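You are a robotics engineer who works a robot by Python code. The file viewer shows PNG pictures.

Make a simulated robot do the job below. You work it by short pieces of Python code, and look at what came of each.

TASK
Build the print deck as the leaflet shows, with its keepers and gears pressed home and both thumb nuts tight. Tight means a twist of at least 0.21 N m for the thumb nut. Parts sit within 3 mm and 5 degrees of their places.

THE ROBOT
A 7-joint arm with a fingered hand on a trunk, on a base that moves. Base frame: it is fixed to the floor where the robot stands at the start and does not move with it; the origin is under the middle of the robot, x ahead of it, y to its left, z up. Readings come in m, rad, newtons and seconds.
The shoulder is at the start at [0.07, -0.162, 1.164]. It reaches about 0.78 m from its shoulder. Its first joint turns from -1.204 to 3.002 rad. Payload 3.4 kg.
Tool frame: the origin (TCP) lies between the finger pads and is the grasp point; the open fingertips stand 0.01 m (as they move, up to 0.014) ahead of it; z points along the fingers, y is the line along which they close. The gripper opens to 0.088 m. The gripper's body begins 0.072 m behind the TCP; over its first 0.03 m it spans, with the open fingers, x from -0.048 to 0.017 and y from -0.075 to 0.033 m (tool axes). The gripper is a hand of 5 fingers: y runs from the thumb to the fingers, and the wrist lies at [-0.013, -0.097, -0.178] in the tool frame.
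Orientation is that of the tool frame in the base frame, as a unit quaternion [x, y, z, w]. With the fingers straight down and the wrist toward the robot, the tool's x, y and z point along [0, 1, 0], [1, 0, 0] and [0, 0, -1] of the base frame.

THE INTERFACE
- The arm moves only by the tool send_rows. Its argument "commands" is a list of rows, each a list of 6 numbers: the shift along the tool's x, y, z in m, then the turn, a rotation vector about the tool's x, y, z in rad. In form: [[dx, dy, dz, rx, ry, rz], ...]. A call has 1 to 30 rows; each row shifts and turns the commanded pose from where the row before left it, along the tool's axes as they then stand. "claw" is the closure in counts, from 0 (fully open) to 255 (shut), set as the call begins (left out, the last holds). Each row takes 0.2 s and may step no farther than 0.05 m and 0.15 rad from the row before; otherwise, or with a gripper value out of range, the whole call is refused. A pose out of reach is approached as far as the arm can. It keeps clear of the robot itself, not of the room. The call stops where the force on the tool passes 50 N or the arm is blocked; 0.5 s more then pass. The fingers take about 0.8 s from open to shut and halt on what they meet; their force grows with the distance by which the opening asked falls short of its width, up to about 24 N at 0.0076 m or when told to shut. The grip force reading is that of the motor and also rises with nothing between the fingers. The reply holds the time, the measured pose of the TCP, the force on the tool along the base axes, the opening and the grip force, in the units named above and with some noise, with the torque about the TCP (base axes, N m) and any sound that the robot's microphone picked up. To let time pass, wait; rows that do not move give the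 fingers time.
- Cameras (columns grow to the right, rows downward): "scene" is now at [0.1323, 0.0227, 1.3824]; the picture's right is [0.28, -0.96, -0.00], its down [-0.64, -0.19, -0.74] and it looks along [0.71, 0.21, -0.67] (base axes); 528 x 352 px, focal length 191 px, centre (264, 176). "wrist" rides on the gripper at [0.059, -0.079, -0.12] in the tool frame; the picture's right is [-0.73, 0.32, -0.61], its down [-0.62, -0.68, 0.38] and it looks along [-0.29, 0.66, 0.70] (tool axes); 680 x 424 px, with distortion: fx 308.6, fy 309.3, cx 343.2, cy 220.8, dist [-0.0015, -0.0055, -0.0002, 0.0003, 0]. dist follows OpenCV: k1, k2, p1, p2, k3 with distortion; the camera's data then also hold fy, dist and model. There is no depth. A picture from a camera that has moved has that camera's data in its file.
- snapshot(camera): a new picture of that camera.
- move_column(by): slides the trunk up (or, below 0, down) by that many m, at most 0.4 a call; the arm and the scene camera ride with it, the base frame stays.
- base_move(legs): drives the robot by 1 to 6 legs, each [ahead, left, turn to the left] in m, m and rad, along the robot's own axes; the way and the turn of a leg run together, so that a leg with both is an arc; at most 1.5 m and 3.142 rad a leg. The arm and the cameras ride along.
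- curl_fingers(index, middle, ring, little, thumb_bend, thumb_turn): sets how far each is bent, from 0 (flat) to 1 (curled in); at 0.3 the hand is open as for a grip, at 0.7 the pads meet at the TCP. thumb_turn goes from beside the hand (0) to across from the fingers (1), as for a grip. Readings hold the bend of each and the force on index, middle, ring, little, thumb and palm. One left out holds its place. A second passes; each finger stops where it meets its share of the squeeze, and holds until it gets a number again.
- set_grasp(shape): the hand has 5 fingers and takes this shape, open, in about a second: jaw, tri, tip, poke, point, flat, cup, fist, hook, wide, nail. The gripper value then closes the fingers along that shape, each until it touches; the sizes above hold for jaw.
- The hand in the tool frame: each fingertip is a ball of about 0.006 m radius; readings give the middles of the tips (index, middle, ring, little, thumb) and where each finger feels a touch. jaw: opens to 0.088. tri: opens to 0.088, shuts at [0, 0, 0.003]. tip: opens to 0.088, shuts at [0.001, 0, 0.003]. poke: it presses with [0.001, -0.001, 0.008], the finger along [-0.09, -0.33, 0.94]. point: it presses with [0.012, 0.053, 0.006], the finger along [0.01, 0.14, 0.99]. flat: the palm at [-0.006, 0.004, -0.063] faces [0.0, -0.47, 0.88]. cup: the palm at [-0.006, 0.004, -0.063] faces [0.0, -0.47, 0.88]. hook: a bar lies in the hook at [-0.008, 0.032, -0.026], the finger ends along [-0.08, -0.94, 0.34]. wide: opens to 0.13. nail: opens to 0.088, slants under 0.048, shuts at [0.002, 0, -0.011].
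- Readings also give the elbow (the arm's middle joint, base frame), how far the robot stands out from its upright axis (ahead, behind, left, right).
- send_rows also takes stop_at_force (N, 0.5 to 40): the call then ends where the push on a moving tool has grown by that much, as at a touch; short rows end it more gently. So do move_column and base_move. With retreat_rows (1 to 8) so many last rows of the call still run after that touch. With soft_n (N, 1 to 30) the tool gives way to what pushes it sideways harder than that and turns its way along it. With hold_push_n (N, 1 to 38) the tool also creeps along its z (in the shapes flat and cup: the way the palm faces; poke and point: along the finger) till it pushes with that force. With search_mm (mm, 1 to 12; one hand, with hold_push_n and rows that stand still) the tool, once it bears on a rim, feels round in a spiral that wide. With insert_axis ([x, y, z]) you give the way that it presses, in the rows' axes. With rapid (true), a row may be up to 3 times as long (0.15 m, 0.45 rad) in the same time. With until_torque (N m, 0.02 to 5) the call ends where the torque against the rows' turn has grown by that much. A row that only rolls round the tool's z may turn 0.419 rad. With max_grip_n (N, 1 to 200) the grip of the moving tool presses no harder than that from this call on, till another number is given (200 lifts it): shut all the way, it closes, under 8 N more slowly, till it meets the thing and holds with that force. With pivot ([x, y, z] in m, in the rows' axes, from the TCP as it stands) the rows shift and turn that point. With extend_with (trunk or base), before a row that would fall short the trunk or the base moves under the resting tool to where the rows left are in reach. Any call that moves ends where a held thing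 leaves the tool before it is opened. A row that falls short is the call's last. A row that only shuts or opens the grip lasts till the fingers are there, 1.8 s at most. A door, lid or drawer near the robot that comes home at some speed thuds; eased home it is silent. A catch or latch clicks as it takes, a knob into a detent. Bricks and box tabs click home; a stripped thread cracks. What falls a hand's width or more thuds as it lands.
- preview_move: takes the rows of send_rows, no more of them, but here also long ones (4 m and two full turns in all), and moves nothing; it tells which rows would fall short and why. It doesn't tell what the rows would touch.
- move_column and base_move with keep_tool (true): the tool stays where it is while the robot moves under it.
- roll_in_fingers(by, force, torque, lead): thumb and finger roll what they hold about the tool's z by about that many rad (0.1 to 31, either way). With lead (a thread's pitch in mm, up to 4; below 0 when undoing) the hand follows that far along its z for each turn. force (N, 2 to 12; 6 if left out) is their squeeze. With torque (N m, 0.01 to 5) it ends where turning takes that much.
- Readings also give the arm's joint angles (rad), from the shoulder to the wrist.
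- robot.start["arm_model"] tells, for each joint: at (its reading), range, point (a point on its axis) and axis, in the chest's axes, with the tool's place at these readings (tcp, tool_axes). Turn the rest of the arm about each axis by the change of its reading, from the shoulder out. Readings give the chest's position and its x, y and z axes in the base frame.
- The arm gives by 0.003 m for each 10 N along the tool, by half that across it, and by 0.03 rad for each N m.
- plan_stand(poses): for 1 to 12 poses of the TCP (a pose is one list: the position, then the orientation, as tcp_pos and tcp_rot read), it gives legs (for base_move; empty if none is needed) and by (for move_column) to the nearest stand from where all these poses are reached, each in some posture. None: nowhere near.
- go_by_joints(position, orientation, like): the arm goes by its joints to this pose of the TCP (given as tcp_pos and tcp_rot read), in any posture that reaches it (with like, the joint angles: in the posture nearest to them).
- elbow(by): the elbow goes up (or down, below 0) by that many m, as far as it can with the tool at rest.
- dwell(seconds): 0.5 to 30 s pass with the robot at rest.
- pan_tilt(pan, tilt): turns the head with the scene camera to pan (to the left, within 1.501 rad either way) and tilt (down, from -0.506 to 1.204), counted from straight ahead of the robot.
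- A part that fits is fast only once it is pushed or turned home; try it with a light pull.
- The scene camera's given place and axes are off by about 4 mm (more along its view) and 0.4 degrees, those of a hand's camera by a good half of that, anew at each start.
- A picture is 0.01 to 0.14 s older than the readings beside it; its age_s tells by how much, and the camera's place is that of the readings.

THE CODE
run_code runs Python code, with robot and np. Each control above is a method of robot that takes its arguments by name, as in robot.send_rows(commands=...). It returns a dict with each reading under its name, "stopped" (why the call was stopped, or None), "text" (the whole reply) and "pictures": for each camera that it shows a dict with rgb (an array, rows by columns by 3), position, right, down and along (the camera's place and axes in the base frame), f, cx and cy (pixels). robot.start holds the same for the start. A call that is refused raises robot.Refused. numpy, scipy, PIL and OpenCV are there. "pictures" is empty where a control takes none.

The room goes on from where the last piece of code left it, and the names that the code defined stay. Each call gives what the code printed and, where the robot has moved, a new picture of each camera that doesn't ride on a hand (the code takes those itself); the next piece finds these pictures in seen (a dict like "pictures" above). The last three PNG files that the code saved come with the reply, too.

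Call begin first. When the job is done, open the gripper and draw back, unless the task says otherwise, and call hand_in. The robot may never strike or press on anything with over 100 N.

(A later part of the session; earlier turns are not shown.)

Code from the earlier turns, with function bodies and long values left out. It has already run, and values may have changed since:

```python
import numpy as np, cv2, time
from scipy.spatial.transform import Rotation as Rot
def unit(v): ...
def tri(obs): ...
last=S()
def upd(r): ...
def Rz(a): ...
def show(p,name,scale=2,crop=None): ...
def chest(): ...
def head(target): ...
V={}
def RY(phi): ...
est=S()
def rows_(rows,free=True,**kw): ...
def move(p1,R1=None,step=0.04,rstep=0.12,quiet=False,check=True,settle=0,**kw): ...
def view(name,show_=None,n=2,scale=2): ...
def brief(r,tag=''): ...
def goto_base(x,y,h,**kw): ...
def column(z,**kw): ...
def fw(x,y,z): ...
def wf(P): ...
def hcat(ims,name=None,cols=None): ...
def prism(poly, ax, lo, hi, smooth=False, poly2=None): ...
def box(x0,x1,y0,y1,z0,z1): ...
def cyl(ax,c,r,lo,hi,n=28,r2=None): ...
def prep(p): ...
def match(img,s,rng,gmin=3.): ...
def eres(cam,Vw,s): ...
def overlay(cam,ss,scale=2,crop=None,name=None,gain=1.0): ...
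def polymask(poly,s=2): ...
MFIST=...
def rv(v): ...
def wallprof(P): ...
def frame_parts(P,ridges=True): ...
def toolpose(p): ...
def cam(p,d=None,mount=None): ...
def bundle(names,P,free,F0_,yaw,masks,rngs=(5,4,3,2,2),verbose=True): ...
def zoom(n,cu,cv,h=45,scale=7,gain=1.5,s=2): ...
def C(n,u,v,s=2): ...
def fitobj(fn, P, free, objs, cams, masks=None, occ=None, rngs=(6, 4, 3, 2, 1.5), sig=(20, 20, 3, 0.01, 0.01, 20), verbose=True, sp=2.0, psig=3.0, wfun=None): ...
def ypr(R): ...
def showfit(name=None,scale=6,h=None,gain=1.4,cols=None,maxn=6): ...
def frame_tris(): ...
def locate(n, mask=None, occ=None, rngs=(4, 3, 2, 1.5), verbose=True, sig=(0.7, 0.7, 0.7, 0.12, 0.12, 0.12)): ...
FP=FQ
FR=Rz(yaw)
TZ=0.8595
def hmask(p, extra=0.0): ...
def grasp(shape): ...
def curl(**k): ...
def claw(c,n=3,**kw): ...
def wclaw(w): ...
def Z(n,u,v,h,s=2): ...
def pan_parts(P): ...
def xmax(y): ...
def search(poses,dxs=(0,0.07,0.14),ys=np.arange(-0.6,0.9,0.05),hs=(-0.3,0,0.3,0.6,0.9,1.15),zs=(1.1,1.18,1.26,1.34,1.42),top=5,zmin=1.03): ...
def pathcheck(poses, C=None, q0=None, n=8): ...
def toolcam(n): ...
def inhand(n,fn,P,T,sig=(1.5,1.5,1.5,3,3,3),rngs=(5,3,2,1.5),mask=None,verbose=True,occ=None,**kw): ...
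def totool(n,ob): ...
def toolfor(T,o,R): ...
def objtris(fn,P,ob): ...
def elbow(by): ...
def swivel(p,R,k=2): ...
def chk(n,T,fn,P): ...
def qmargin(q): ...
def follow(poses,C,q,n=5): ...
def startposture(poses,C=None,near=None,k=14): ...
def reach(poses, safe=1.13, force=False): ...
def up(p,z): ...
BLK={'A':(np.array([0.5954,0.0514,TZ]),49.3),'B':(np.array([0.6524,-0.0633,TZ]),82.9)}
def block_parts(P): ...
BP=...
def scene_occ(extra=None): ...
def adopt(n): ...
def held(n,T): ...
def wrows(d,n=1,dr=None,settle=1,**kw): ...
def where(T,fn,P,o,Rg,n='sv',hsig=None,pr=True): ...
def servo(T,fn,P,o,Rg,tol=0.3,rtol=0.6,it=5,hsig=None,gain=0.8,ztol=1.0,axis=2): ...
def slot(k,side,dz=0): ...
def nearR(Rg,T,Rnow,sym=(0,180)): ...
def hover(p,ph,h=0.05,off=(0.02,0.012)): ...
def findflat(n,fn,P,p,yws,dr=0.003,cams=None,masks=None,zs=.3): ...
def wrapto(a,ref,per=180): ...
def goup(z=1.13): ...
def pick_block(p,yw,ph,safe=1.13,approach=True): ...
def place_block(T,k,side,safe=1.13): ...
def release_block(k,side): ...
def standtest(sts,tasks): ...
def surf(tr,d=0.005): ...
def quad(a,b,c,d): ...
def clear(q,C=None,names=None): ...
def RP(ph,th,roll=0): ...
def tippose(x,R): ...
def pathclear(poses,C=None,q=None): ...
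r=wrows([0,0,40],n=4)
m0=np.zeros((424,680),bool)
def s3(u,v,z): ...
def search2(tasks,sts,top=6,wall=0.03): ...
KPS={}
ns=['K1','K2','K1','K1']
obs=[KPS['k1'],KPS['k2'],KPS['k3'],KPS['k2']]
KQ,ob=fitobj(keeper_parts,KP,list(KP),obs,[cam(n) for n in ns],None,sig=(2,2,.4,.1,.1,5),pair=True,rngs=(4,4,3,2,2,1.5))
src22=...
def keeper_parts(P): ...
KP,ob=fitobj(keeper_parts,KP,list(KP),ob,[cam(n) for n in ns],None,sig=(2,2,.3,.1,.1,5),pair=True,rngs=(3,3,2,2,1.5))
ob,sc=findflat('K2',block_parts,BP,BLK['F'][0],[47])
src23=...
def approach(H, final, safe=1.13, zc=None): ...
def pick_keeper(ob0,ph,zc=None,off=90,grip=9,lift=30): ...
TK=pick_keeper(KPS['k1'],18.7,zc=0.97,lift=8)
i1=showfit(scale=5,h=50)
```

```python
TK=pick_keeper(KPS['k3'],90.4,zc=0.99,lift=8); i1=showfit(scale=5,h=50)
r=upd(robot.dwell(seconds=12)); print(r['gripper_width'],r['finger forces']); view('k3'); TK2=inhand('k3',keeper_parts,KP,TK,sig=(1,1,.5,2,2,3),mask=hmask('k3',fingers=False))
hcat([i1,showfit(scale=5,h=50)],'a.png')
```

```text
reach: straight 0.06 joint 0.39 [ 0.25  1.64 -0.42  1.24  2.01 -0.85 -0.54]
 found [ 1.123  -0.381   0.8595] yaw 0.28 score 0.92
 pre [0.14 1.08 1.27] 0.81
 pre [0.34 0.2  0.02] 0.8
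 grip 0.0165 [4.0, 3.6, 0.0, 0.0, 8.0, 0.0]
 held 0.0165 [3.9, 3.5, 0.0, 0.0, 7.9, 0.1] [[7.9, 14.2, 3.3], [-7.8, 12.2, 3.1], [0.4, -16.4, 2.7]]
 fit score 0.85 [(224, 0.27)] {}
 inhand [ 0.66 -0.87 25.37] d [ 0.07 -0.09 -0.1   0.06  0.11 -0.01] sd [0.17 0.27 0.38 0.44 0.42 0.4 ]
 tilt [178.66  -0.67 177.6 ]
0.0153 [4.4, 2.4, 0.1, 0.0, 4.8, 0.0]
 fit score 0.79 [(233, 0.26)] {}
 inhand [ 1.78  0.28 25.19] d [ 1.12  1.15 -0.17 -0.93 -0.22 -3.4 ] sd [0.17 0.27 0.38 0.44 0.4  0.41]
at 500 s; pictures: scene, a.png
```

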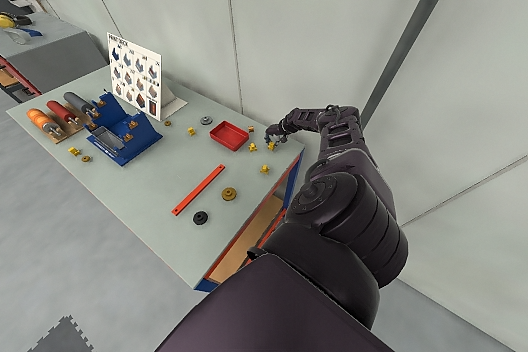

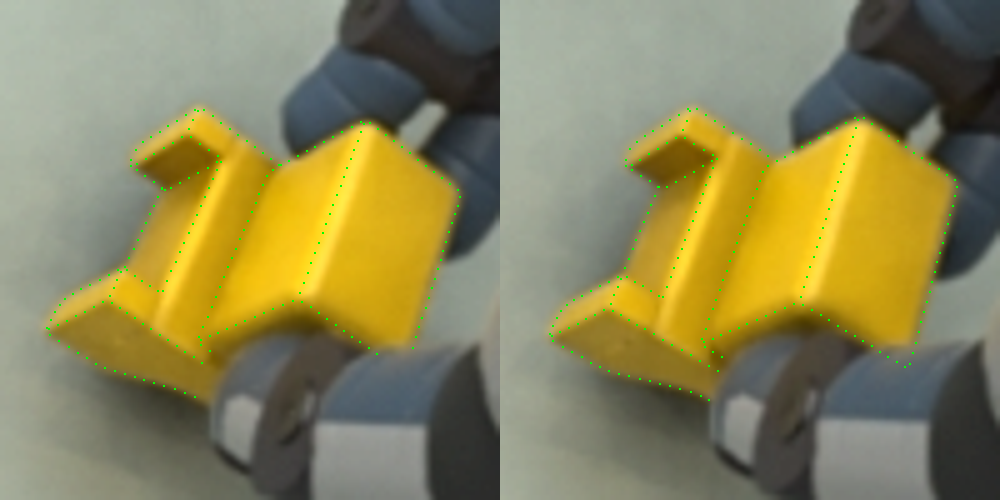

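```python
src23=src23.replace("move(up(g,TZ+0.0255),R,step=0.005","move(up(g,TZ+0.0130),R,step=0.005").replace("[0,0,25.5]","[0,0,13.0]").replace("(up(p,0.885)","(up(p,0.873)").replace("np.abs(d[:2]).max()<0.6","np.abs(d).max()<0.6")
src23=src23.replace("    approach(H,","    if zc!=0: approach(H,")
open('h23.py','w').write(src23); exec(src23)
r=wrows([0,0,-11],n=6,settle=0,stop_at_force=2); brief(r)
claw(wclaw(0.042),3); wrows([0,0,35],n=2)
TK=pick_keeper((KPS['k3'][0],Rz(4)),90.4,zc=0,lift=8,grip=10); i1=showfit(scale=5,h=50)
r=upd(robot.dwell(seconds=15)); print(r['gripper_width'],r['finger forces']); view('k3'); TK2=inhand('k3',keeper_parts,KP,TK,sig=(1,1,.5,2,2,3),mask=hmask('k3',fingers=False))
hcat([i1,showfit(scale=5,h=50)],'a.png')
```

```text
t=501.9 p=[1.1233, -0.3799, 0.8852] F=[1.1, -0.8, 0.2] T=[0.03, 0.01, 0.0] w=0.0169 ff=[5.4, 1.8, 0.0, 0.0, 6.3, 0.0] stop=stopped in row 6: the force on the tool changed by as much as was asked; the commanded pose now lies on the row's line, as far along as the tool got
   > touch: [[0.0066, 0.0108, 0.004], [-0.0028, 0.0108, 0.0028], -, -, [0.0009, -0.011, 0.0016]]
   > stopped in row 6: the force on the tool changed by as much as was asked; the commanded pose now lies on the row's line, as far along as the tool got
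 found [ 1.1217 -0.3802  0.8594] yaw 11.05 score 0.88
PREVIEW: would fall short: row 7 (row 7: the arm is stretched; short by 0.005 m and 0.0 rad; the last pose is in reach with the trunk moved by -0.15 m; with extend_with the robot looks for a place from which the rows are in reach)
Traceback (most recent call last):
  File "code96", line 7, in <module>
    TK=pick_keeper((KPS['k3'][0],Rz(4)),90.4,zc=0,lift=8,grip=10); i1=showfit(scale=5,h=50)
RuntimeError: not reachable
at 507 s; pictures: scene
```

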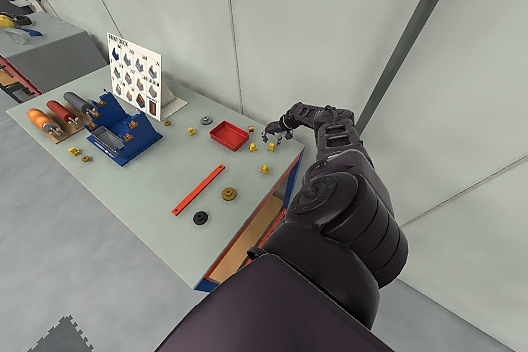

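```python
column(1.24,keep_tool=True); print(last.r['elbow'],last.r['joint angles'])
TK=pick_keeper((np.array([1.1217,-0.3802,TZ]),Rz(11)),101,zc=0,lift=8,grip=10); i1=showfit(scale=5,h=50)
r=upd(robot.dwell(seconds=15)); print(r['gripper_width'],r['finger forces']); view('k3'); TK2=inhand('k3',keeper_parts,KP,TK,sig=(1,1,.5,2,2,3),mask=hmask('k3',fingers=False))
hcat([i1,showfit(scale=5,h=50)],'a.png')
```

```text
column [0.5593, -0.799, 1.2427] [1.1216, -0.3792, 0.9057] None
[1.0218, -0.6748, 1.1923] [0.766, 1.393, -1.208, 1.023, 2.302, -0.677, -1.037]
 found [ 1.1211 -0.3798  0.8595] yaw 10.99 score 0.93
 pre [ 0.58  2.66 -1.44] 0.77
 pre [-0.06 -0.01 -0.04] 0.8
 grip 0.0191 [4.6, 4.2, 0.0, 0.0, 8.9, 0.0]
 held 0.0184 [4.8, 4.2, 0.1, 0.1, 9.1, 0.0] [[7.6, 14.9, 2.4], [-7.8, 16.7, 3.1], [0.0, -16.8, 2.6]]
 fit score 0.82 [(211, 0.24)] {}
 inhand [ 0.32 -0.35 12.4 ] d [ 0.1  -0.2  -0.24  0.1   0.    0.11] sd [0.17 0.3  0.4  0.41 0.41 0.38]
 tilt [178.14  -1.07 179.77]
0.0185 [5.0, 4.0, 0.0, 0.1, 9.1, 0.0]
 fit score 0.84 [(222, 0.2)] {}
 inhand [-0.13 -0.84 12.28] d [-0.45 -0.49 -0.12 -0.44 -0.95 -2.39] sd [0.17 0.29 0.39 0.38 0.38 0.37]
at 532 s; pictures: scene, a.png
```

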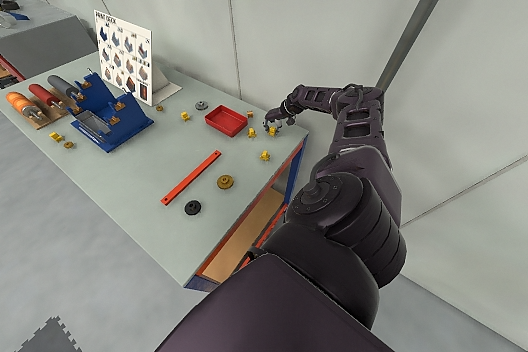

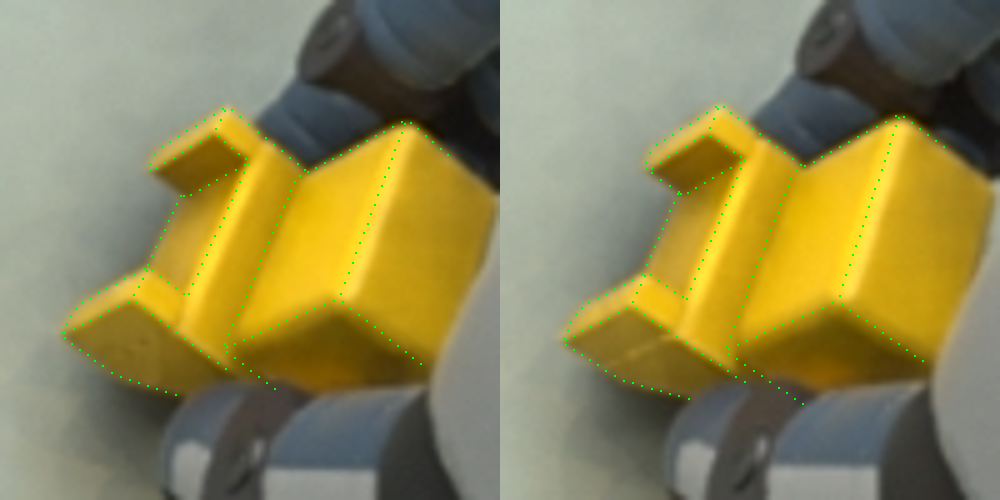

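```python
src24=r'''
def setdown(T,p,ph,zc=0.93,opening=0.042,via=()):
    R=RY(ph); Ro=R@T[1]; Ro=Rz(np.degrees(np.arctan2(Ro[1,0],Ro[0,0]))); Pt,Rt=toolfor(T,up(p,TZ),Ro)
    ps_=[(est.p,est.R),(up(est.p,zc),est.R)]+list(via)+[(up(Pt,zc),Rt),(Pt,Rt)]; m=follow(ps_,chest(),last.r['joint angles'])[0]; print(' carry margin',round(m,2))
    assert m>0.05
    for a in ps_[1:-1]: move(*a,step=0.035,quiet=True)
    move(Pt+[0,0,0.009],Rt,step=0.02,quiet=True)
    r=wrows([0,0,-13],n=6,settle=0,stop_at_force=2.5); print(' down at',round(r['tcp_pos'][2]-Pt[2],4),bool(r['stopped']),r['gripper_width'])
    claw(wclaw(opening),3); wrows([0,0,45],n=2)
    return up(p,TZ),Ro
'''
open('h24.py','w').write(src24); exec(src24)
KPS['k3']=setdown(TK2,(0.60,-0.30),112,via=[(np.array([0.85,-0.30,0.93]),RY(100))]); view('k4'); ob,sc=findflat('k4',keeper_parts,KP,KPS['k3'][0],[ypr(KPS['k3'][1])[2]]); KPS['k3']=ob; print(last.r['joint angles'])
```

```text
carry margin 0.24
 down at 0.0014 True 0.0185
 found [ 0.5997 -0.3     0.8595] yaw 21.63 score 0.86
[0.974, 0.623, -1.325, 1.908, 0.567, -1.166, 0.908]
at 543 s; pictures: scene
```

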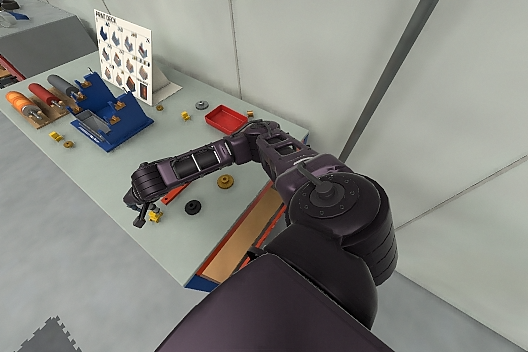

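```python
TK=pick_keeper(KPS['k2'],54.5,zc=0.96,lift=30,grip=10)
assert fitobj.score>0.65 and last.r['gripper_width']>0.017
KPS['k2']=setdown(TK,(0.615,-0.205),112,via=[(np.array([0.85,-0.28,0.93]),RY(90))]); view('k4'); ob,sc=findflat('k4',keeper_parts,KP,KPS['k2'][0],[ypr(KPS['k2'][1])[2]]); KPS['k2']=ob
```

```text
reach: straight 0.12 joint 0.19 [ 2.23  1.45 -2.12  1.59  1.21 -1.19  0.78]
 found [ 1.067  -0.3129  0.8596] yaw 144.55 score 0.89
 pre [ 1.35 -1.46  0.88] 0.73
 pre [-0.02 -0.11  0.03] 0.72
 grip 0.0183 [5.4, 4.7, 0.0, 0.1, 10.2, 0.0]
 held 0.0183 [5.1, 5.1, 0.1, 0.0, 10.3, 0.0] [[8.1, 15.8, 3.0], [-6.5, 16.0, 2.6], [0.0, -16.6, 2.9]]
 fit score 0.73 [(219, 0.26)] {}
 inhand [ 0.12  0.54 12.83] d [ 0.01 -0.01 -0.05 -0.07 -0.03 -0.02] sd [0.18 0.31 0.41 0.4  0.48 0.39]
 tilt [179.86  -0.38  -0.09]
 carry margin 0.55
 down at -0.0003 True 0.0178
 found [ 0.6156 -0.2064  0.8594] yaw -158.48 score 0.85
at 565 s; pictures: scene
```

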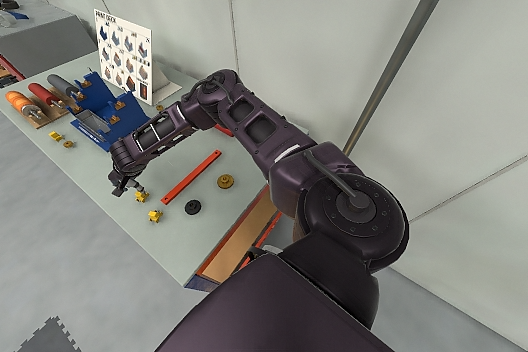

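```python
print('bar holes',Z('o1',428,477,0.010),Z('K1',67,150,0.010))
goup(1.05); goto_base(0.70,-0.792,1.9); print(last.r['elbow'])
pF,ywF=BLK['F']; H=hover(pF,47,h=0.06,off=(0.015,0.01))
approach(H,[(up(pF,0.871),RY(47))],zc=1.0); claw(wclaw(0.048),2); move(*H,settle=1); print(last.r['elbow']); view('k1')
ob,sc=findflat('k1',block_parts,BP,pF,[47]); assert sc>0.7
R=RY(wrapto(ypr(ob[1])[2],47)); move(up(ob[0],TZ+0.026),R,step=0.015,settle=1,quiet=True); view('k2'); T=inhand('k2',block_parts,BP,totool('k2',ob),sig=(1.5,1.5,.7,.3,.3,1))
wrows(est.R@np.array([T[0][0]*1000,T[0][1]*1000,0]))
r=rows_([[0,0,0.003,0,0,0]]*6,stop_at_force=2.5); print(r['tcp_pos'],bool(r['stopped'])); assert r['tcp_pos'][2]<TZ+0.0135
wrows([0,0,0.7]); r=claw(255,4,max_grip_n=7); brief(r)
r=wrows([0,0,6],n=2); brief(r); view('k3'); zoom('k3',650,560,55,5).save('a.png')
```

```text
bar holes [ 0.6579 -0.2787  0.8695] [ 0.8967 -0.2699  0.8695]
base [0.7043, -0.7934, 1.896] [0.5506, -0.2175, 1.0506] None
[0.865, -0.3693, 1.2862]
reach: straight -1 joint 0.46 [ 0.18  2.02 -0.52  1.54  1.45 -0.91  1.1 ]
 t=576.8 p=[1.1667, -0.2449, 0.9215] F=[-0.3, 0.5, -0.1] T=[-0.02, 0.04, -0.01] w=0.0494 ff=[0.0, 0.1, 0.1, 0.0, 0.0, 0.0] stop=None
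   err mm [ 1.6 -0.4  2. ] deg [ 0.04  0.11 -0.18] q [0.127, 1.583, -0.67, 1.447, 0.892, -0.77, 1.426]
[1.1182, -0.5525, 1.2331]
 found [ 1.1604 -0.2273  0.8595] yaw 46.88 score 0.85
 fit score 0.81 [(255, 0.19)] {}
 inhand [-0.59  0.21 26.05] d [-0.46 -0.17 -0.02 -0.07 -0.04 -0.01] sd [0.19 0.27 0.44 0.27 0.27 0.28]
[1.1608, -0.2291, 0.8704] True
 t=583.2 p=[1.1612, -0.2293, 0.8705] F=[0.7, -0.4, 0.6] T=[0.0, 0.03, -0.01] w=0.0241 ff=[1.9, 3.0, 0.0, 0.0, 4.5, 0.0] stop=None
   > mean force: [0.0, -0.13, 0.29]
   > touch: [[0.0115, 0.0138, 0.0074], [-0.0076, 0.0139, 0.0025], -, -, [0.0003, -0.0149, 0.0019]]
 t=584.8 p=[1.1597, -0.2286, 0.877] F=[0.7, -0.4, -1.1] T=[-0.02, -0.03, -0.01] w=0.0231 ff=[1.8, 3.6, 0.0, 0.0, 5.0, 0.0] stop=None
   > touch: [[0.0101, 0.0135, 0.0075], [-0.0064, 0.0131, 0.0043], -, -, [-0.0008, -0.0155, 0.0014]]
at 585 s; pictures: scene, a.png
```

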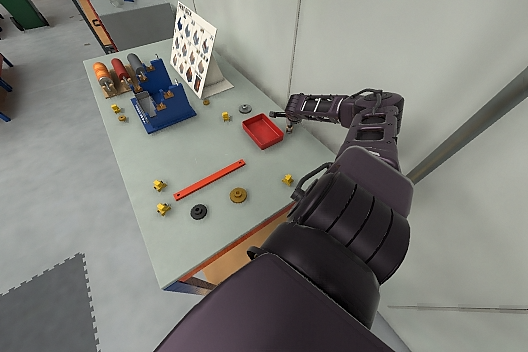

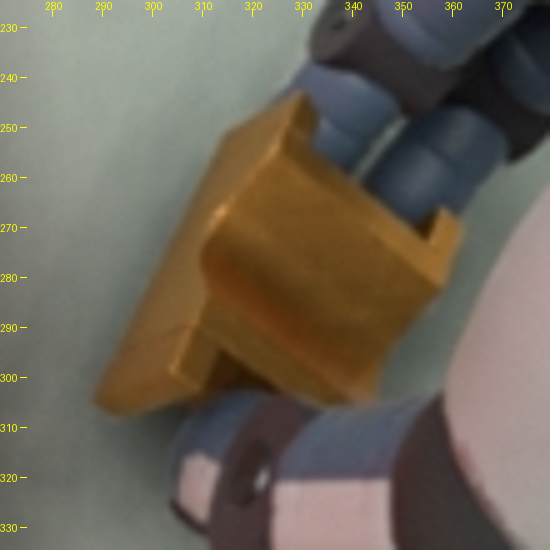

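```python
z=0.883
ps_=[(est.p,est.R),(np.array([1.155,-0.32,z]),RY(60)),(np.array([0.96,-0.32,z+0.008]),RY(85)),(np.array([0.93,-0.2,z+0.008]),RY(95)),(np.array([0.78,-0.12,z]),RY(110))]
print(follow(ps_,chest(),last.r['joint angles']))
for a in ps_[1:]:
    r=move(*a,step=0.03,quiet=True); print(r['tcp_pos'],r['gripper_width'],r['finger forces'],r['elbow'])
r=wrows([0,0,-15],n=6,settle=0,stop_at_force=2.5); print(r['tcp_pos'])
claw(wclaw(0.05),3); wrows([0,0,45],n=2); view('k4'); ob,sc=findflat('k4',block_parts,BP,(0.78,-0.12),[110,118,102]); BLK['F']=(ob[0],ypr(ob[1])[2])
```

```text
(np.float64(0.30357452612190716), array([ 0.78  ,  0.7063, -0.76  ,  1.2047,  0.7777, -0.9337,  0.3018]))
[1.1547, -0.3199, 0.8822] 0.023 [2.3, 3.8, 0.0, 0.0, 6.0, 0.0] [1.1211, -0.5606, 1.2712]
[0.9604, -0.321, 0.89] 0.023 [2.4, 3.8, 0.1, 0.0, 5.9, 0.1] [1.1209, -0.5528, 1.2311]
[0.9303, -0.1983, 0.8901] 0.0214 [2.1, 4.4, 0.0, 0.0, 6.2, 0.0] [1.0775, -0.514, 1.1354]
[0.7804, -0.1187, 0.8834] 0.0215 [2.1, 4.4, 0.0, 0.1, 6.0, 0.1] [0.9523, -0.4378, 1.0864]
[0.779, -0.1188, 0.8704]
 found [ 0.7794 -0.1212  0.8594] yaw 109.64 score 0.86
at 596 s; pictures: scene
```

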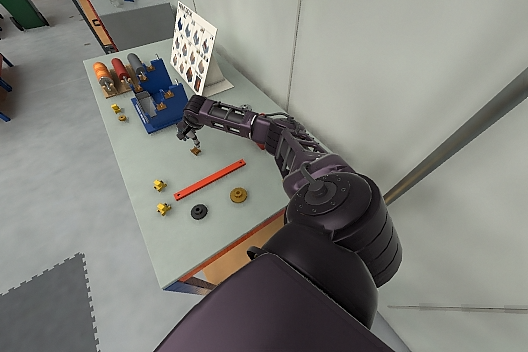

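```python
column(1.36); move([0.76,-0.22,1.14],RY(110),quiet=True)
goto_base(0.17,-0.87,1.9); goto_base(0.17,-0.87,0.6); goto_base(0.16,0.1,0.6); goto_base(0.21,0.1,0.6); head([0.78,0.1,0.87])
tasks=[(up(BLK['F'][0],0.87),RY(19.6)),(slot(1,-1,11),RY(97))]
standtest([(0.21,0.1,0.6,1.36),(0.21,0.05,0.6,1.36),(0.15,0.1,0.6,1.36),(0.21,0.15,0.6,1.36)],tasks)
```

```text
column [0.7041, -0.7919, 1.3588] [0.7781, -0.1187, 1.0317] None
base [0.1638, -0.8752, 1.893] [0.2209, -0.3017, 1.1428] None
base [0.164, -0.8685, 0.594] [0.7382, -0.7771, 1.1434] None
base [0.1873, 0.1008, 0.562] [0.7557, 0.1755, 1.1431] None
base [0.2037, 0.101, 0.601] [0.7749, 0.1979, 1.1428] None
(0.21, 0.1, 0.6, 1.36) [0.6, 0.34]
(0.21, 0.05, 0.6, 1.36) [0.63, 0.49]
(0.15, 0.1, 0.6, 1.36) [0.62, 0.49]
(0.21, 0.15, 0.6, 1.36) [0.55, 0.53]
at 615 s; pictures: scene
```

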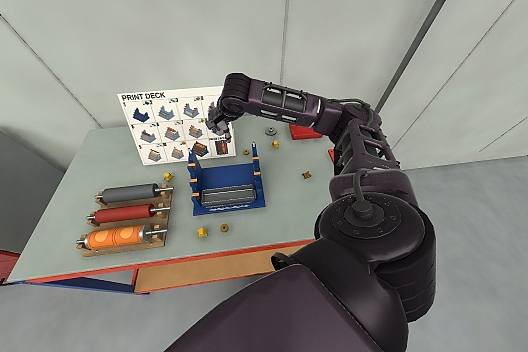

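```python
goto_base(0.20,0.13,0.6); grasp('jaw')
TA=pick_block(*BLK['F'],19.6)
t_=ypr(TA[1]); assert fitobj.score>0.62 and abs(abs(t_[0])-180)<4 and abs(t_[1])<4 and last.r['gripper_width']>0.0165
TA,Rg,ok=place_block(TA,1,-1)
```

```text
base [0.2026, 0.1272, 0.6] [0.7687, 0.229, 1.143] None
reach: straight 0.06 joint 0.55 [ 0.57  2.01 -1.22  1.78  1.89 -0.29 -0.01]
 found [ 0.7796 -0.1223  0.8594] yaw 110.05 score 0.86
 touch z 0.8718 True
 fit score 0.74 [(170, 0.29)] {}
 inhand [-10.59   0.19  11.86] d [-0.75  0.07 -0.32 -0.03 -0.01  0.1 ] sd [0.25 0.35 0.53 0.29 0.28 0.46]
 grip 0.017 [6.7, 1.4, 2.0, 0.1, 9.8, 0.0]
 held 0.018 [4.7, 2.0, 2.5, 0.0, 9.1, 0.1]
 fit score 0.77 [(142, 0.17)] {}
 inhand [-7.5  -2.25 11.56] d [ 1.   -0.25  0.16  1.09  0.08  0.9 ] sd [0.24 0.35 0.44 0.86 0.66 0.42]
 fit score 0.75 [(150, 0.21)] {}
 inhand [-7.46 -2.26 11.57] d [ 0.04 -0.01  0.01  0.15  0.2   0.05] sd [0.24 0.34 0.44 0.74 0.66 0.42]
 tilt [-178.6    -0.05    7.16]
reach: straight -1 joint 0.35 [ 0.11  1.44 -0.2   1.92  1.93 -1.07 -0.9 ]
   inhand score 0.68 d [-0.07  0.32  0.03  0.39 -0.96  0.41]
  off mm [-0.21 -1.21  4.15] deg [-0.31 -0.93 -0.21] | loc d [-0.5  -0.28 -0.21  0.03 -0.04  0.04] F [0.6, 0.1, -0.3]
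  off mm [ 0.17 -0.06  0.35] deg [-0.14 -0.18 -0.22] | loc d [-0.57 -0.22 -0.16  0.07 -0.05  0.01] F [0.7, 0.8, -1.1]
  off mm [ 0.16 -0.07 42.36] deg [-0.13 -0.18 -0.22] | loc d [-0.58 -0.22 -0.15  0.07 -0.05  0.01] F [0.7, 0.8, -1.1]
  off mm [-0.11  0.65 -0.38] deg [-0.14 -0.18 -0.25] | loc d [-0.25  0.33 -0.3   0.1  -0.11  0.  ] F [0.5, 0.6, -1.0]
  off mm [-0.29 -0.04  0.03] deg [-0.13 -0.23 -0.22] | loc d [-0.6  -0.01 -0.23  0.06 -0.08 -0.03] F [0.4, 0.2, -0.1]
  off mm [-0.27  0.26 -1.67] deg [ 0.   -0.24 -0.18] | loc d [ 0.01  0.67 -0.47  0.04  0.01 -0.02] F [1.0, 2.3, 0.0]
 fit score 0.87 [(125, 0.17)] {}
 seated [-0.11 -0.04 -0.54] [-0.24 -0.48 -0.38]
at 649 s; pictures: scene, a.png
```

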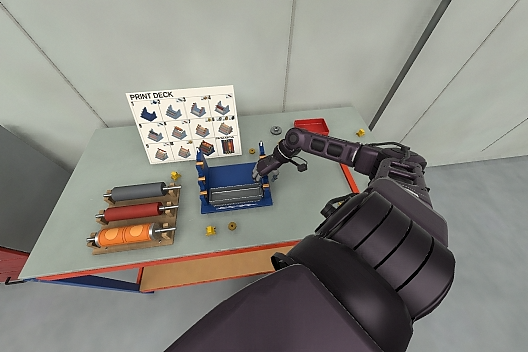

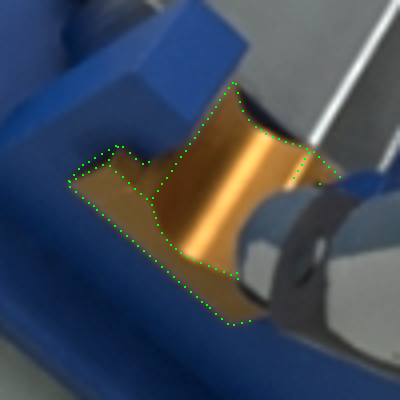

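```python
for nm,a,b in (('orange',(261,183),(181,131)),('red',(415,327),(369,233)),('grey',(551,456),(517,313))): print(nm,tri([C('A7',*a),C('f4',*b)]))
goup(1.15); column(1.40)
tk=[((0.66,0.585,0.93),RY(2)),((0.76,0.585,0.93),RY(2)),((0.58,0.585,0.93),RY(2)),(fw(55,0,60),RY(2)),(fw(143,0,130),RY(2)),((0.68,0.4,1.12),RY(2))]
print(search(tk,dxs=(0.02,0.08,0.15,0.22),ys=np.arange(0.3,0.9,0.05),hs=(0,0.3,0.6),zs=(1.26,1.34,1.42)))
```

```text
orange (array([0.575 , 0.4278, 0.9037]), array([0.7, 0.7]))
red (array([0.6609, 0.4294, 0.9057]), array([0.1, 0.1]))
grey (array([0.7465, 0.4327, 0.9051]), array([0.5, 0.4]))
column [0.2041, 0.1273, 1.3974] [0.6943, 0.0967, 1.1882] None
[(0.38, 0.192, 0.65, 0.3, 1.42), (0.36, 0.192, 0.65, 0.6, 1.42), (0.34, 0.193, 0.6, 0, 1.42), (0.33, 0.134, 0.55, 0.3, 1.42), (0.32, 0.193, 0.6, 0.3, 1.42)]
at 652 s; pictures: scene
```

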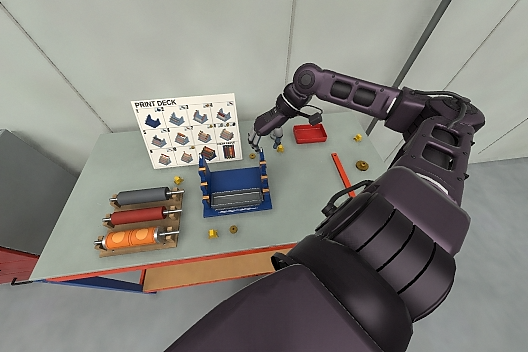

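```python
goto_base(0.15,0.65,0.3); goto_base(0.185,0.65,0.3); column(1.42,keep_tool=True); head([0.7,0.42,0.87])
Pv=(np.array([0.66,0.50,1.07]),RY(10))
reach([(up(Pv[0],1.14),Pv[1]),Pv,(np.array([0.66,0.585,0.93]),RY(2))]); move(*Pv,settle=1); view('R1','a.png')
move([0.72,0.60,1.07],RY(25),settle=1); view('R2','b.png')
```

```text
base [0.1494, 0.6611, 0.302] [0.6103, 0.4858, 1.1892] None
base [0.1812, 0.6471, 0.303] [0.6447, 0.4748, 1.1887] None
column [0.1852, 0.6456, 1.4197] [0.6446, 0.4746, 1.1875] None
reach: straight -1 joint 0.37 [ 1.4   1.42 -1.82  2.3   0.62 -1.03  1.32]
 t=663.7 p=[0.6603, 0.5017, 1.069] F=[0.5, -0.1, -0.5] T=[0.0, 0.03, 0.0] w=0.0388 ff=[0.0, 0.0, 0.0, 0.0, 0.1, 0.0] stop=None
   err mm [ 0.3  1.7 -1. ] deg [-0.09  0.07 -0.02] q [1.117, 1.325, -1.772, 2.161, 0.358, -0.934, 1.482]
 t=665.7 p=[0.719, 0.5998, 1.0673] F=[-0.3, 0.0, -0.5] T=[0.0, -0.03, 0.0] w=0.0388 ff=[0.0, 0.0, 0.0, 0.1, 0.1, 0.1] stop=None
   err mm [-1.  -0.2 -2.7] deg [ 0.38  0.17 -0.09] q [1.257, 1.018, -1.798, 1.897, 0.574, -0.813, 1.216]
at 666 s; pictures: scene, a.png, b.png
```

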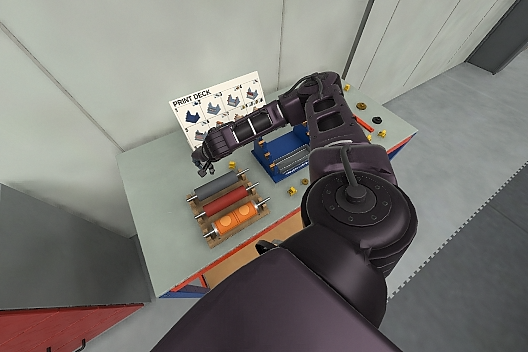

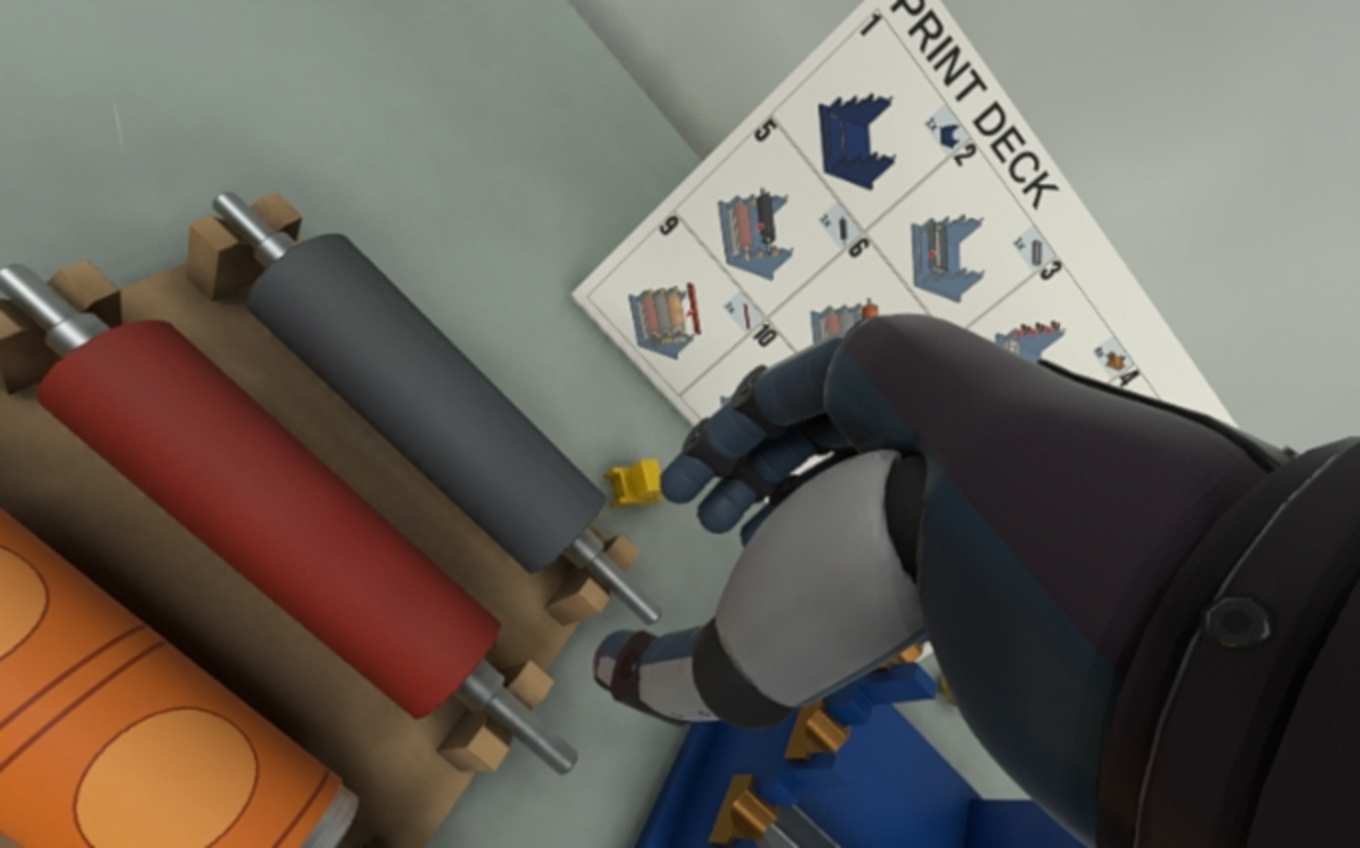

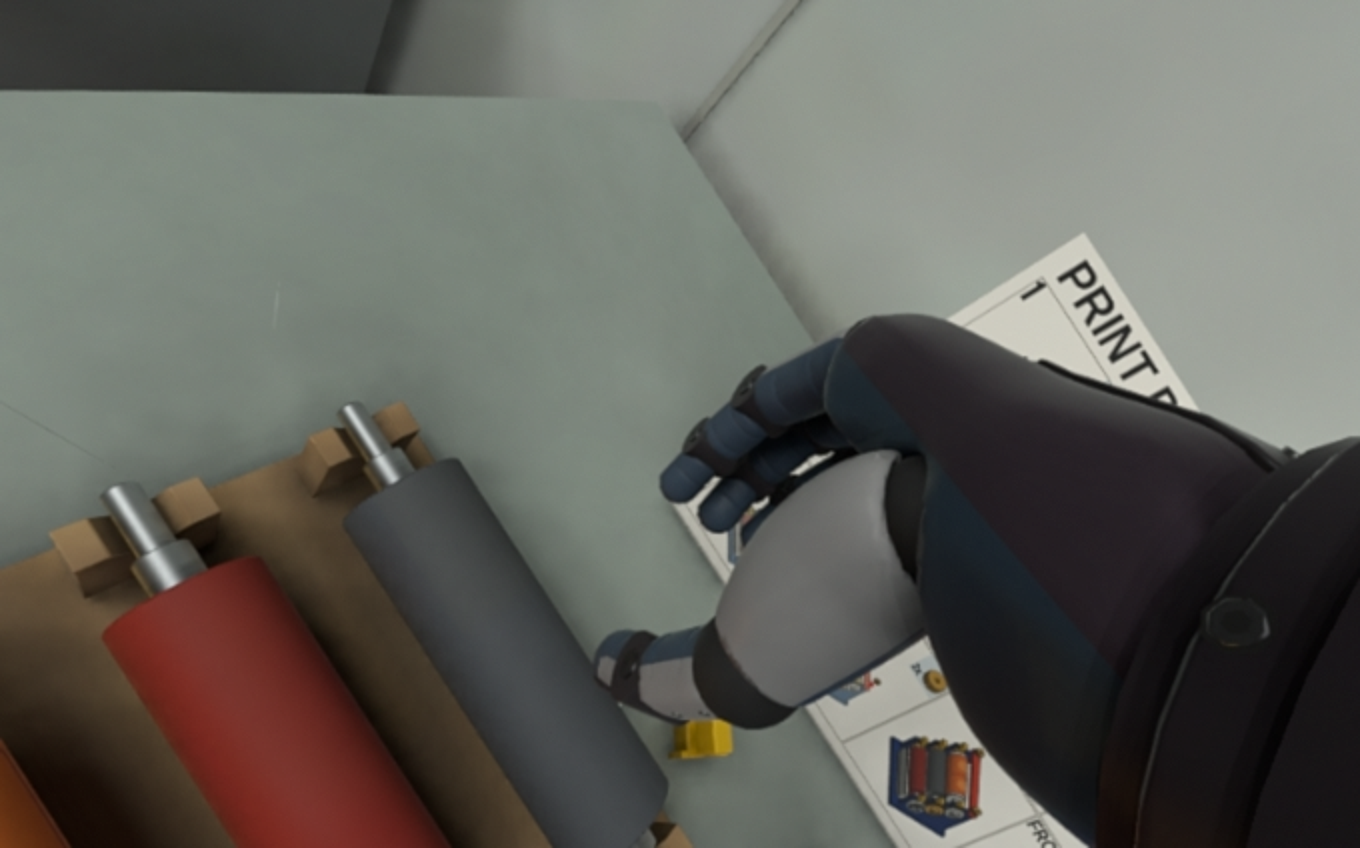

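```python
src25=r'''
def roller_parts(P):
    return [cyl('y',(0,0),P['R'],-P['L'],P['L'],40),cyl('y',(0,0),P['rc'],P['L'],P['Lc'],20),cyl('y',(0,0),P['rc'],-P['Lc'],-P['L'],20),
            cyl('y',(0,0),P['rs'],P['Lc'],P['Ll'],20),cyl('y',(0,0),P['rs'],-P['Lr'],-P['Lc'],20)]
'''
open('h25.py','w').write(src25); exec(src25)
print('red L',tri([C('R1',10,275),C('R2',122,490)]),'grey L',tri([C('R1',223,198),C('R2',351,408)]))
locate('R1',hmask('R1'),occ=scene_occ())
RP_={}; RO={}
for nm,x,y,Rr,ns_ in (('red',0.656,0.590,20,['R1','R2','A7','f4']),('grey',0.742,0.593,22,['R1','R2','A7','f4']),('orange',0.570,0.588,28,['R1','A7','f4','f3'])):
    P_=dict(R=Rr,L=90,rc=8,Lc=106,rs=6,Ll=140,Lr=160); ob=[(np.array([x,y,0.905]),Rz(1.7))]
    for it in range(2): P_,ob=fitobj(roller_parts,P_,list(P_),ob,[cam(n) for n in ns_],[hmask(n) if n[0]!='f' else MFIST for n in ns_],sig=(10,10,10,1,.01,3),rngs=(8,6,4,3,2) if it==0 else (3,2,1.5),sp=3,psig=6,verbose=it==1)
    RP_[nm]=P_; RO[nm]=ob[0]; print(nm,ob[0][0],ypr(ob[0][1]))
    if nm=='red': showfit('a.png',cols=2)
```

```text
red L (array([0.6527, 0.717 , 0.9069]), array([0.6, 0.5])) grey L (array([0.7366, 0.7189, 0.9099]), array([0.6, 0.5]))
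 locate R1 [-0.05  0.14 -0.2   0.05  0.02  0.02] n 101 med 0.2
 fit score 0.84 [(300, 0.11), (179, 0.2), (144, 0.51), (117, 0.5)] {'R': 24.94, 'L': 89.45, 'rc': 9.06, 'Lc': 106.64, 'rs': 5.85, 'Ll': 134.04, 'Lr': 155.35}
red [0.6565 0.5834 0.9065] [ 0.22 -0.01  1.79]
 fit score 0.77 [(267, 0.13), (201, 0.17), (145, 0.54), (130, 0.81)] {'R': 27.93, 'L': 89.68, 'rc': 9.17, 'Lc': 106.72, 'rs': 1.28, 'Ll': 135.35, 'Lr': 151.99}
grey [0.7417 0.586  0.9063] [ 0.21 -0.01  1.89]
 fit score 0.66 [(78, 0.06), (179, 0.31), (131, 0.54), (62, 0.72)] {'R': 29.81, 'L': 84.08, 'rc': 7.01, 'Lc': 107.46, 'rs': 5.19, 'Ll': 132.85, 'Lr': 158.91}
orange [0.5713 0.5849 0.905 ] [ 0.14 -0.    1.75]
at 666 s; pictures: a.png
```

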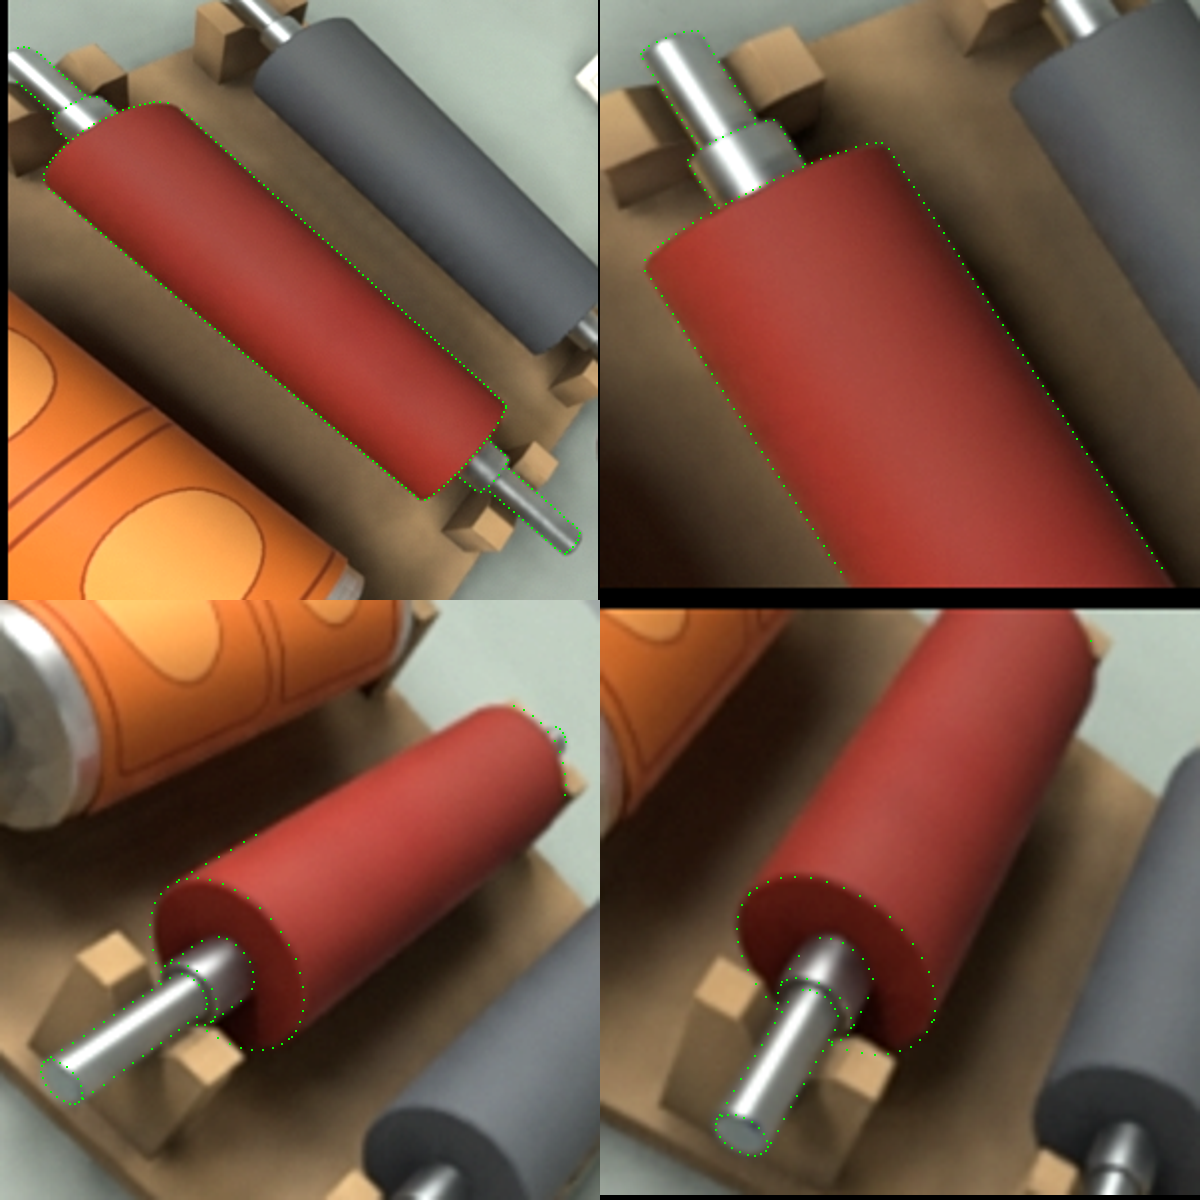

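```python
base_=dict(RP_['red']); base_.update(rs=5.9,rc=9.0,L=89.6)
RP_['red']=dict(base_)
for nm,Rr,ns_ in (('grey',28,['R1','R2','A7','f4']),('orange',29.6,['R1','A7','f4','f3'])):
    P_=dict(base_); P_['R']=Rr
    P_,ob=fitobj(roller_parts,P_,['R'],[(up(RO[nm][0],0.9063),Rz(1.8))],[cam(n) for n in ns_],[hmask(n) if n[0]!='f' else MFIST for n in ns_],sig=(3,3,1,.3,.01,1),rngs=(4,3,2,1.5),sp=3)
    RP_[nm]=P_; RO[nm]=ob[0]; print(nm,ob[0][0],ypr(ob[0][1]))
def pick_roller(nm,below=2.0):
    o,Ro=RO[nm]; P_=RP_[nm]; R=RY(ypr(Ro)[2]); g=o+[0,0,0.003-below/1000]+R@np.array([-0.001,0,0])
    approach((g+[0,0,0.06],R),[(g,R)],zc=1.07)
    if last.r['shape']!='jaw': grasp('jaw')
    claw(wclaw(2*P_['R']/1000+0.014),2); move(g+[0,0,0.055],R,settle=1,quiet=True); view('r1')
    _,ob=fitobj(roller_parts,P_,[],[(o,Ro)],[cam('r1')],[hmask('r1')],sig=(2,2,.5,.2,.01,.5),rngs=(4,3,2,1.5),sp=3); print(' shift',(ob[0][0]-o)*1000)
    r=move(g,R,step=0.005,stop_at_force=3,quiet=True); assert not r['stopped']
    view('r2'); T=inhand('r2',roller_parts,P_,totool('r2',(o,Ro)),sig=(1.5,1.5,1,.3,.01,.3),mask=hmask('r2',fingers=False),sp=3,rngs=(4,3,2,1.5))
    d=T[0]*1000-[1,0,3-below]
    if np.abs(d).max()>0.8: wrows(est.R@d)
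    r=claw(255,4,max_grip_n=22); brief(r)
    r=wrows([0,0,12],n=3,settle=2); brief(r); view('r3')
    T=inhand('r3',roller_parts,P_,(np.array([0.001,0,0.003-below/1000]),T[1]),sig=(1.5,1.5,1.5,.01,2,2),mask=hmask('r3',fingers=False),sp=3,rngs=(5,4,3,2,1.5)); print(ypr(T[1]))
    return T
TR=pick_roller('red'); showfit('a.png')
```

```text
fit score 0.85 [(265, 0.11), (195, 0.19), (145, 0.45), (127, 0.48)] {'R': 27.91}
grey [0.7417 0.586  0.9064] [ 0.11 -0.    1.78]
 fit score 0.52 [(75, 0.08), (180, 0.88), (132, 0.81), (63, 0.86)] {'R': 29.58}
orange [0.5715 0.584  0.9053] [ 0.51 -0.02  1.8 ]
reach: straight 0.04 joint 0.18 [ 1.74  0.99 -2.26  2.3   0.56 -1.23  1.9 ]
 fit score 0.95 [(274, 0.1)] {}
 shift [ 0.5116  0.1282 -0.3449]
 fit score 0.91 [(288, 0.17)] {}
 inhand [ 1.29 -0.65  2.6 ] d [-0.02 -0.35  0.74 -0.03 -0.   -0.14] sd [0.06 0.07 0.11 0.3  0.01 0.04]
 t=675.8 p=[0.6554, 0.5825, 0.9074] F=[1.4, 0.8, -0.1] T=[0.01, 0.01, 0.05] w=0.0398 ff=[12.8, 6.4, 3.1, 0.0, 21.8, 0.0] stop=None
   > mean force: [0.61, 0.05, -0.11]
   > touch: [[0.0059, 0.0253, 0.0035], [-0.0102, 0.0245, 0.0029], [-0.0228, 0.0255, -0.0003], -, [-0.0001, -0.0251, 0.0018]]
 t=677.1 p=[0.6583, 0.5816, 0.9187] F=[-0.1, 0.3, -9.6] T=[-0.01, 0.02, -0.02] w=0.0387 ff=[13.1, 6.1, 2.3, 0.1, 21.6, 0.1] stop=None
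   > mean force: [0.07, -0.16, -9.12]
   > touch: [[0.0064, 0.0252, 0.0037], [-0.0105, 0.0255, 0.0036], [-0.0228, 0.0247, -0.0002], -, [0.0003, -0.0247, 0.0012]]
 fit score 0.91 [(279, 0.17)] {}
 inhand [1.42 0.17 1.81] d [ 0.42  0.17  0.81  0.   -1.46  1.13] sd [0.07 0.07 0.11 0.01 0.09 0.06]
[178.64   0.09  90.95]
at 677 s; pictures: scene, a.png
```

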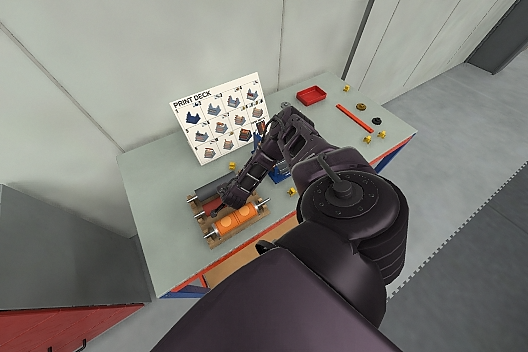

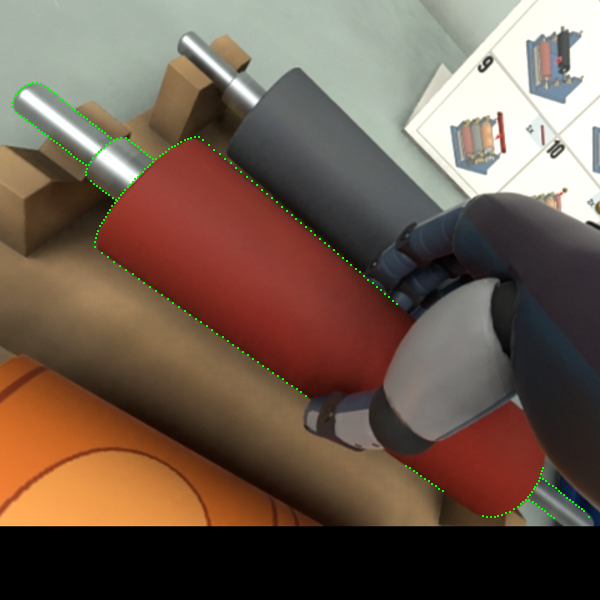

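```python
def rin(nm,T,n='r3'):
    view(n); T2=inhand(n,roller_parts,RP_[nm],T,sig=(1.5,1.5,2,.01,3,3),mask=hmask(n,fingers=False),sp=3,rngs=(6,4,3,2,1.5),verbose=False)
    print(' t',last.r['clock'],'in hand',(T2[0]*1000).round(2),'axis',np.degrees(T2[1][:,1][1:]*np.sign(T2[1][0,1])).round(2),'score',round(fitobj.score,2),'w',last.r['gripper_width'],last.r['finger forces']); return T2
for i in range(3):
    r=upd(robot.dwell(seconds=3)); TR=rin('red',TR)
```

```text
t 680.1 in hand [1.54 0.14 1.88] axis [0.38 0.74] score 0.93 w 0.0387 [12.7, 6.0, 2.9, 0.0, 21.6, 0.0]
 t 683.1 in hand [1.53 0.13 1.86] axis [0.37 0.73] score 0.92 w 0.0387 [12.8, 6.0, 3.0, 0.0, 21.6, 0.1]
 t 686.1 in hand [1.31 0.02 1.87] axis [0.25 0.69] score 0.91 w 0.0383 [12.0, 6.5, 2.8, 0.8, 22.2, 0.1]
at 686 s; pictures: scene
```

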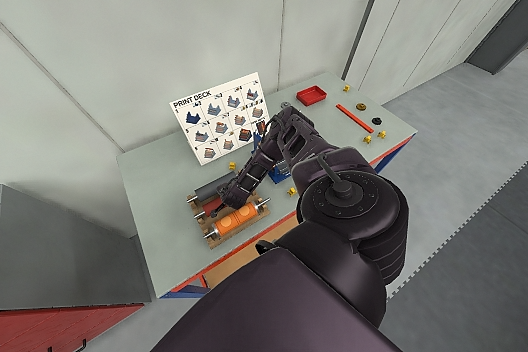

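```python
def smooth(p1,R1=None,vmax=0.02,**kw):
    R1=est.R if R1 is None else R1; p0,R0=est.p.copy(),est.R.copy(); dp=np.array(p1)-p0; w=Rot.from_matrix(R0.T@R1).as_rotvec()
    n=int(min(30,max(3,np.ceil(1.5*max(np.linalg.norm(dp)/vmax,np.linalg.norm(w)/0.08))))); t=np.linspace(0,1,n+1); s=np.diff(3*t**2-2*t**3); rows=[]; R=R0
    for a in s: rows.append([float(v) for v in list(R.T@dp*a)+list(w*a)]); R=R@rv(w*a)
    tx=robot.preview_move(commands=rows)['text']
    if not tx.startswith('every row'): print('PREVIEW',tx.split('\n')[0]); raise RuntimeError('not reachable')
    r=rows_(rows,**kw)
    if r['stopped']: brief(r); raise RuntimeError('stopped')
    return r
def axisR(T):
    # drop the meaningless spin about the roller's axis
    a=T[1][:,1]; z=np.array([0,0,-1.]); x=unit(np.cross(a,z)); return (T[0],np.c_[x,a,np.cross(x,a)])
def rseat(k,dz=0): return fw(FP['c%d'%k],0,FP['z%d'%k]+13.5+dz)
TR=axisR(TR); Pt,Rt=toolfor(TR,fw(45,0,140),FR); Pd,_=toolfor(TR,rseat(1),FR)
ps_=[(est.p,est.R),(up(est.p,Pt[2]),est.R),(Pt,Rt),(Pd,Rt)]; print(follow(ps_,chest(),last.r['joint angles']))
smooth(*ps_[1],vmax=0.015); TR=axisR(rin('red',TR))
smooth(*ps_[2],vmax=0.025); TR=axisR(rin('red',TR)); show(V['r3'],'a.png'); print(last.r['joint angles'])
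```

```text
(np.float64(0.1792423180986118), array([ 0.6962,  1.1975, -1.8608,  0.8526,  0.8037,  0.2604,  1.1436]))
 t 689.4 in hand [ 1.41 -0.04  2.11] axis [0.68 1.03] score 0.91 w 0.0383 [12.1, 6.2, 2.8, 1.1, 22.1, 0.1]
 t 695.0 in hand [ 1.35 -0.19  2.35] axis [0.96 1.15] score 0.89 w 0.0379 [11.9, 6.0, 3.1, 1.9, 23.0, 0.1]
[1.358, 1.496, -2.332, 1.307, 0.408, 0.054, 1.438]
at 695 s; pictures: scene, a.png
```

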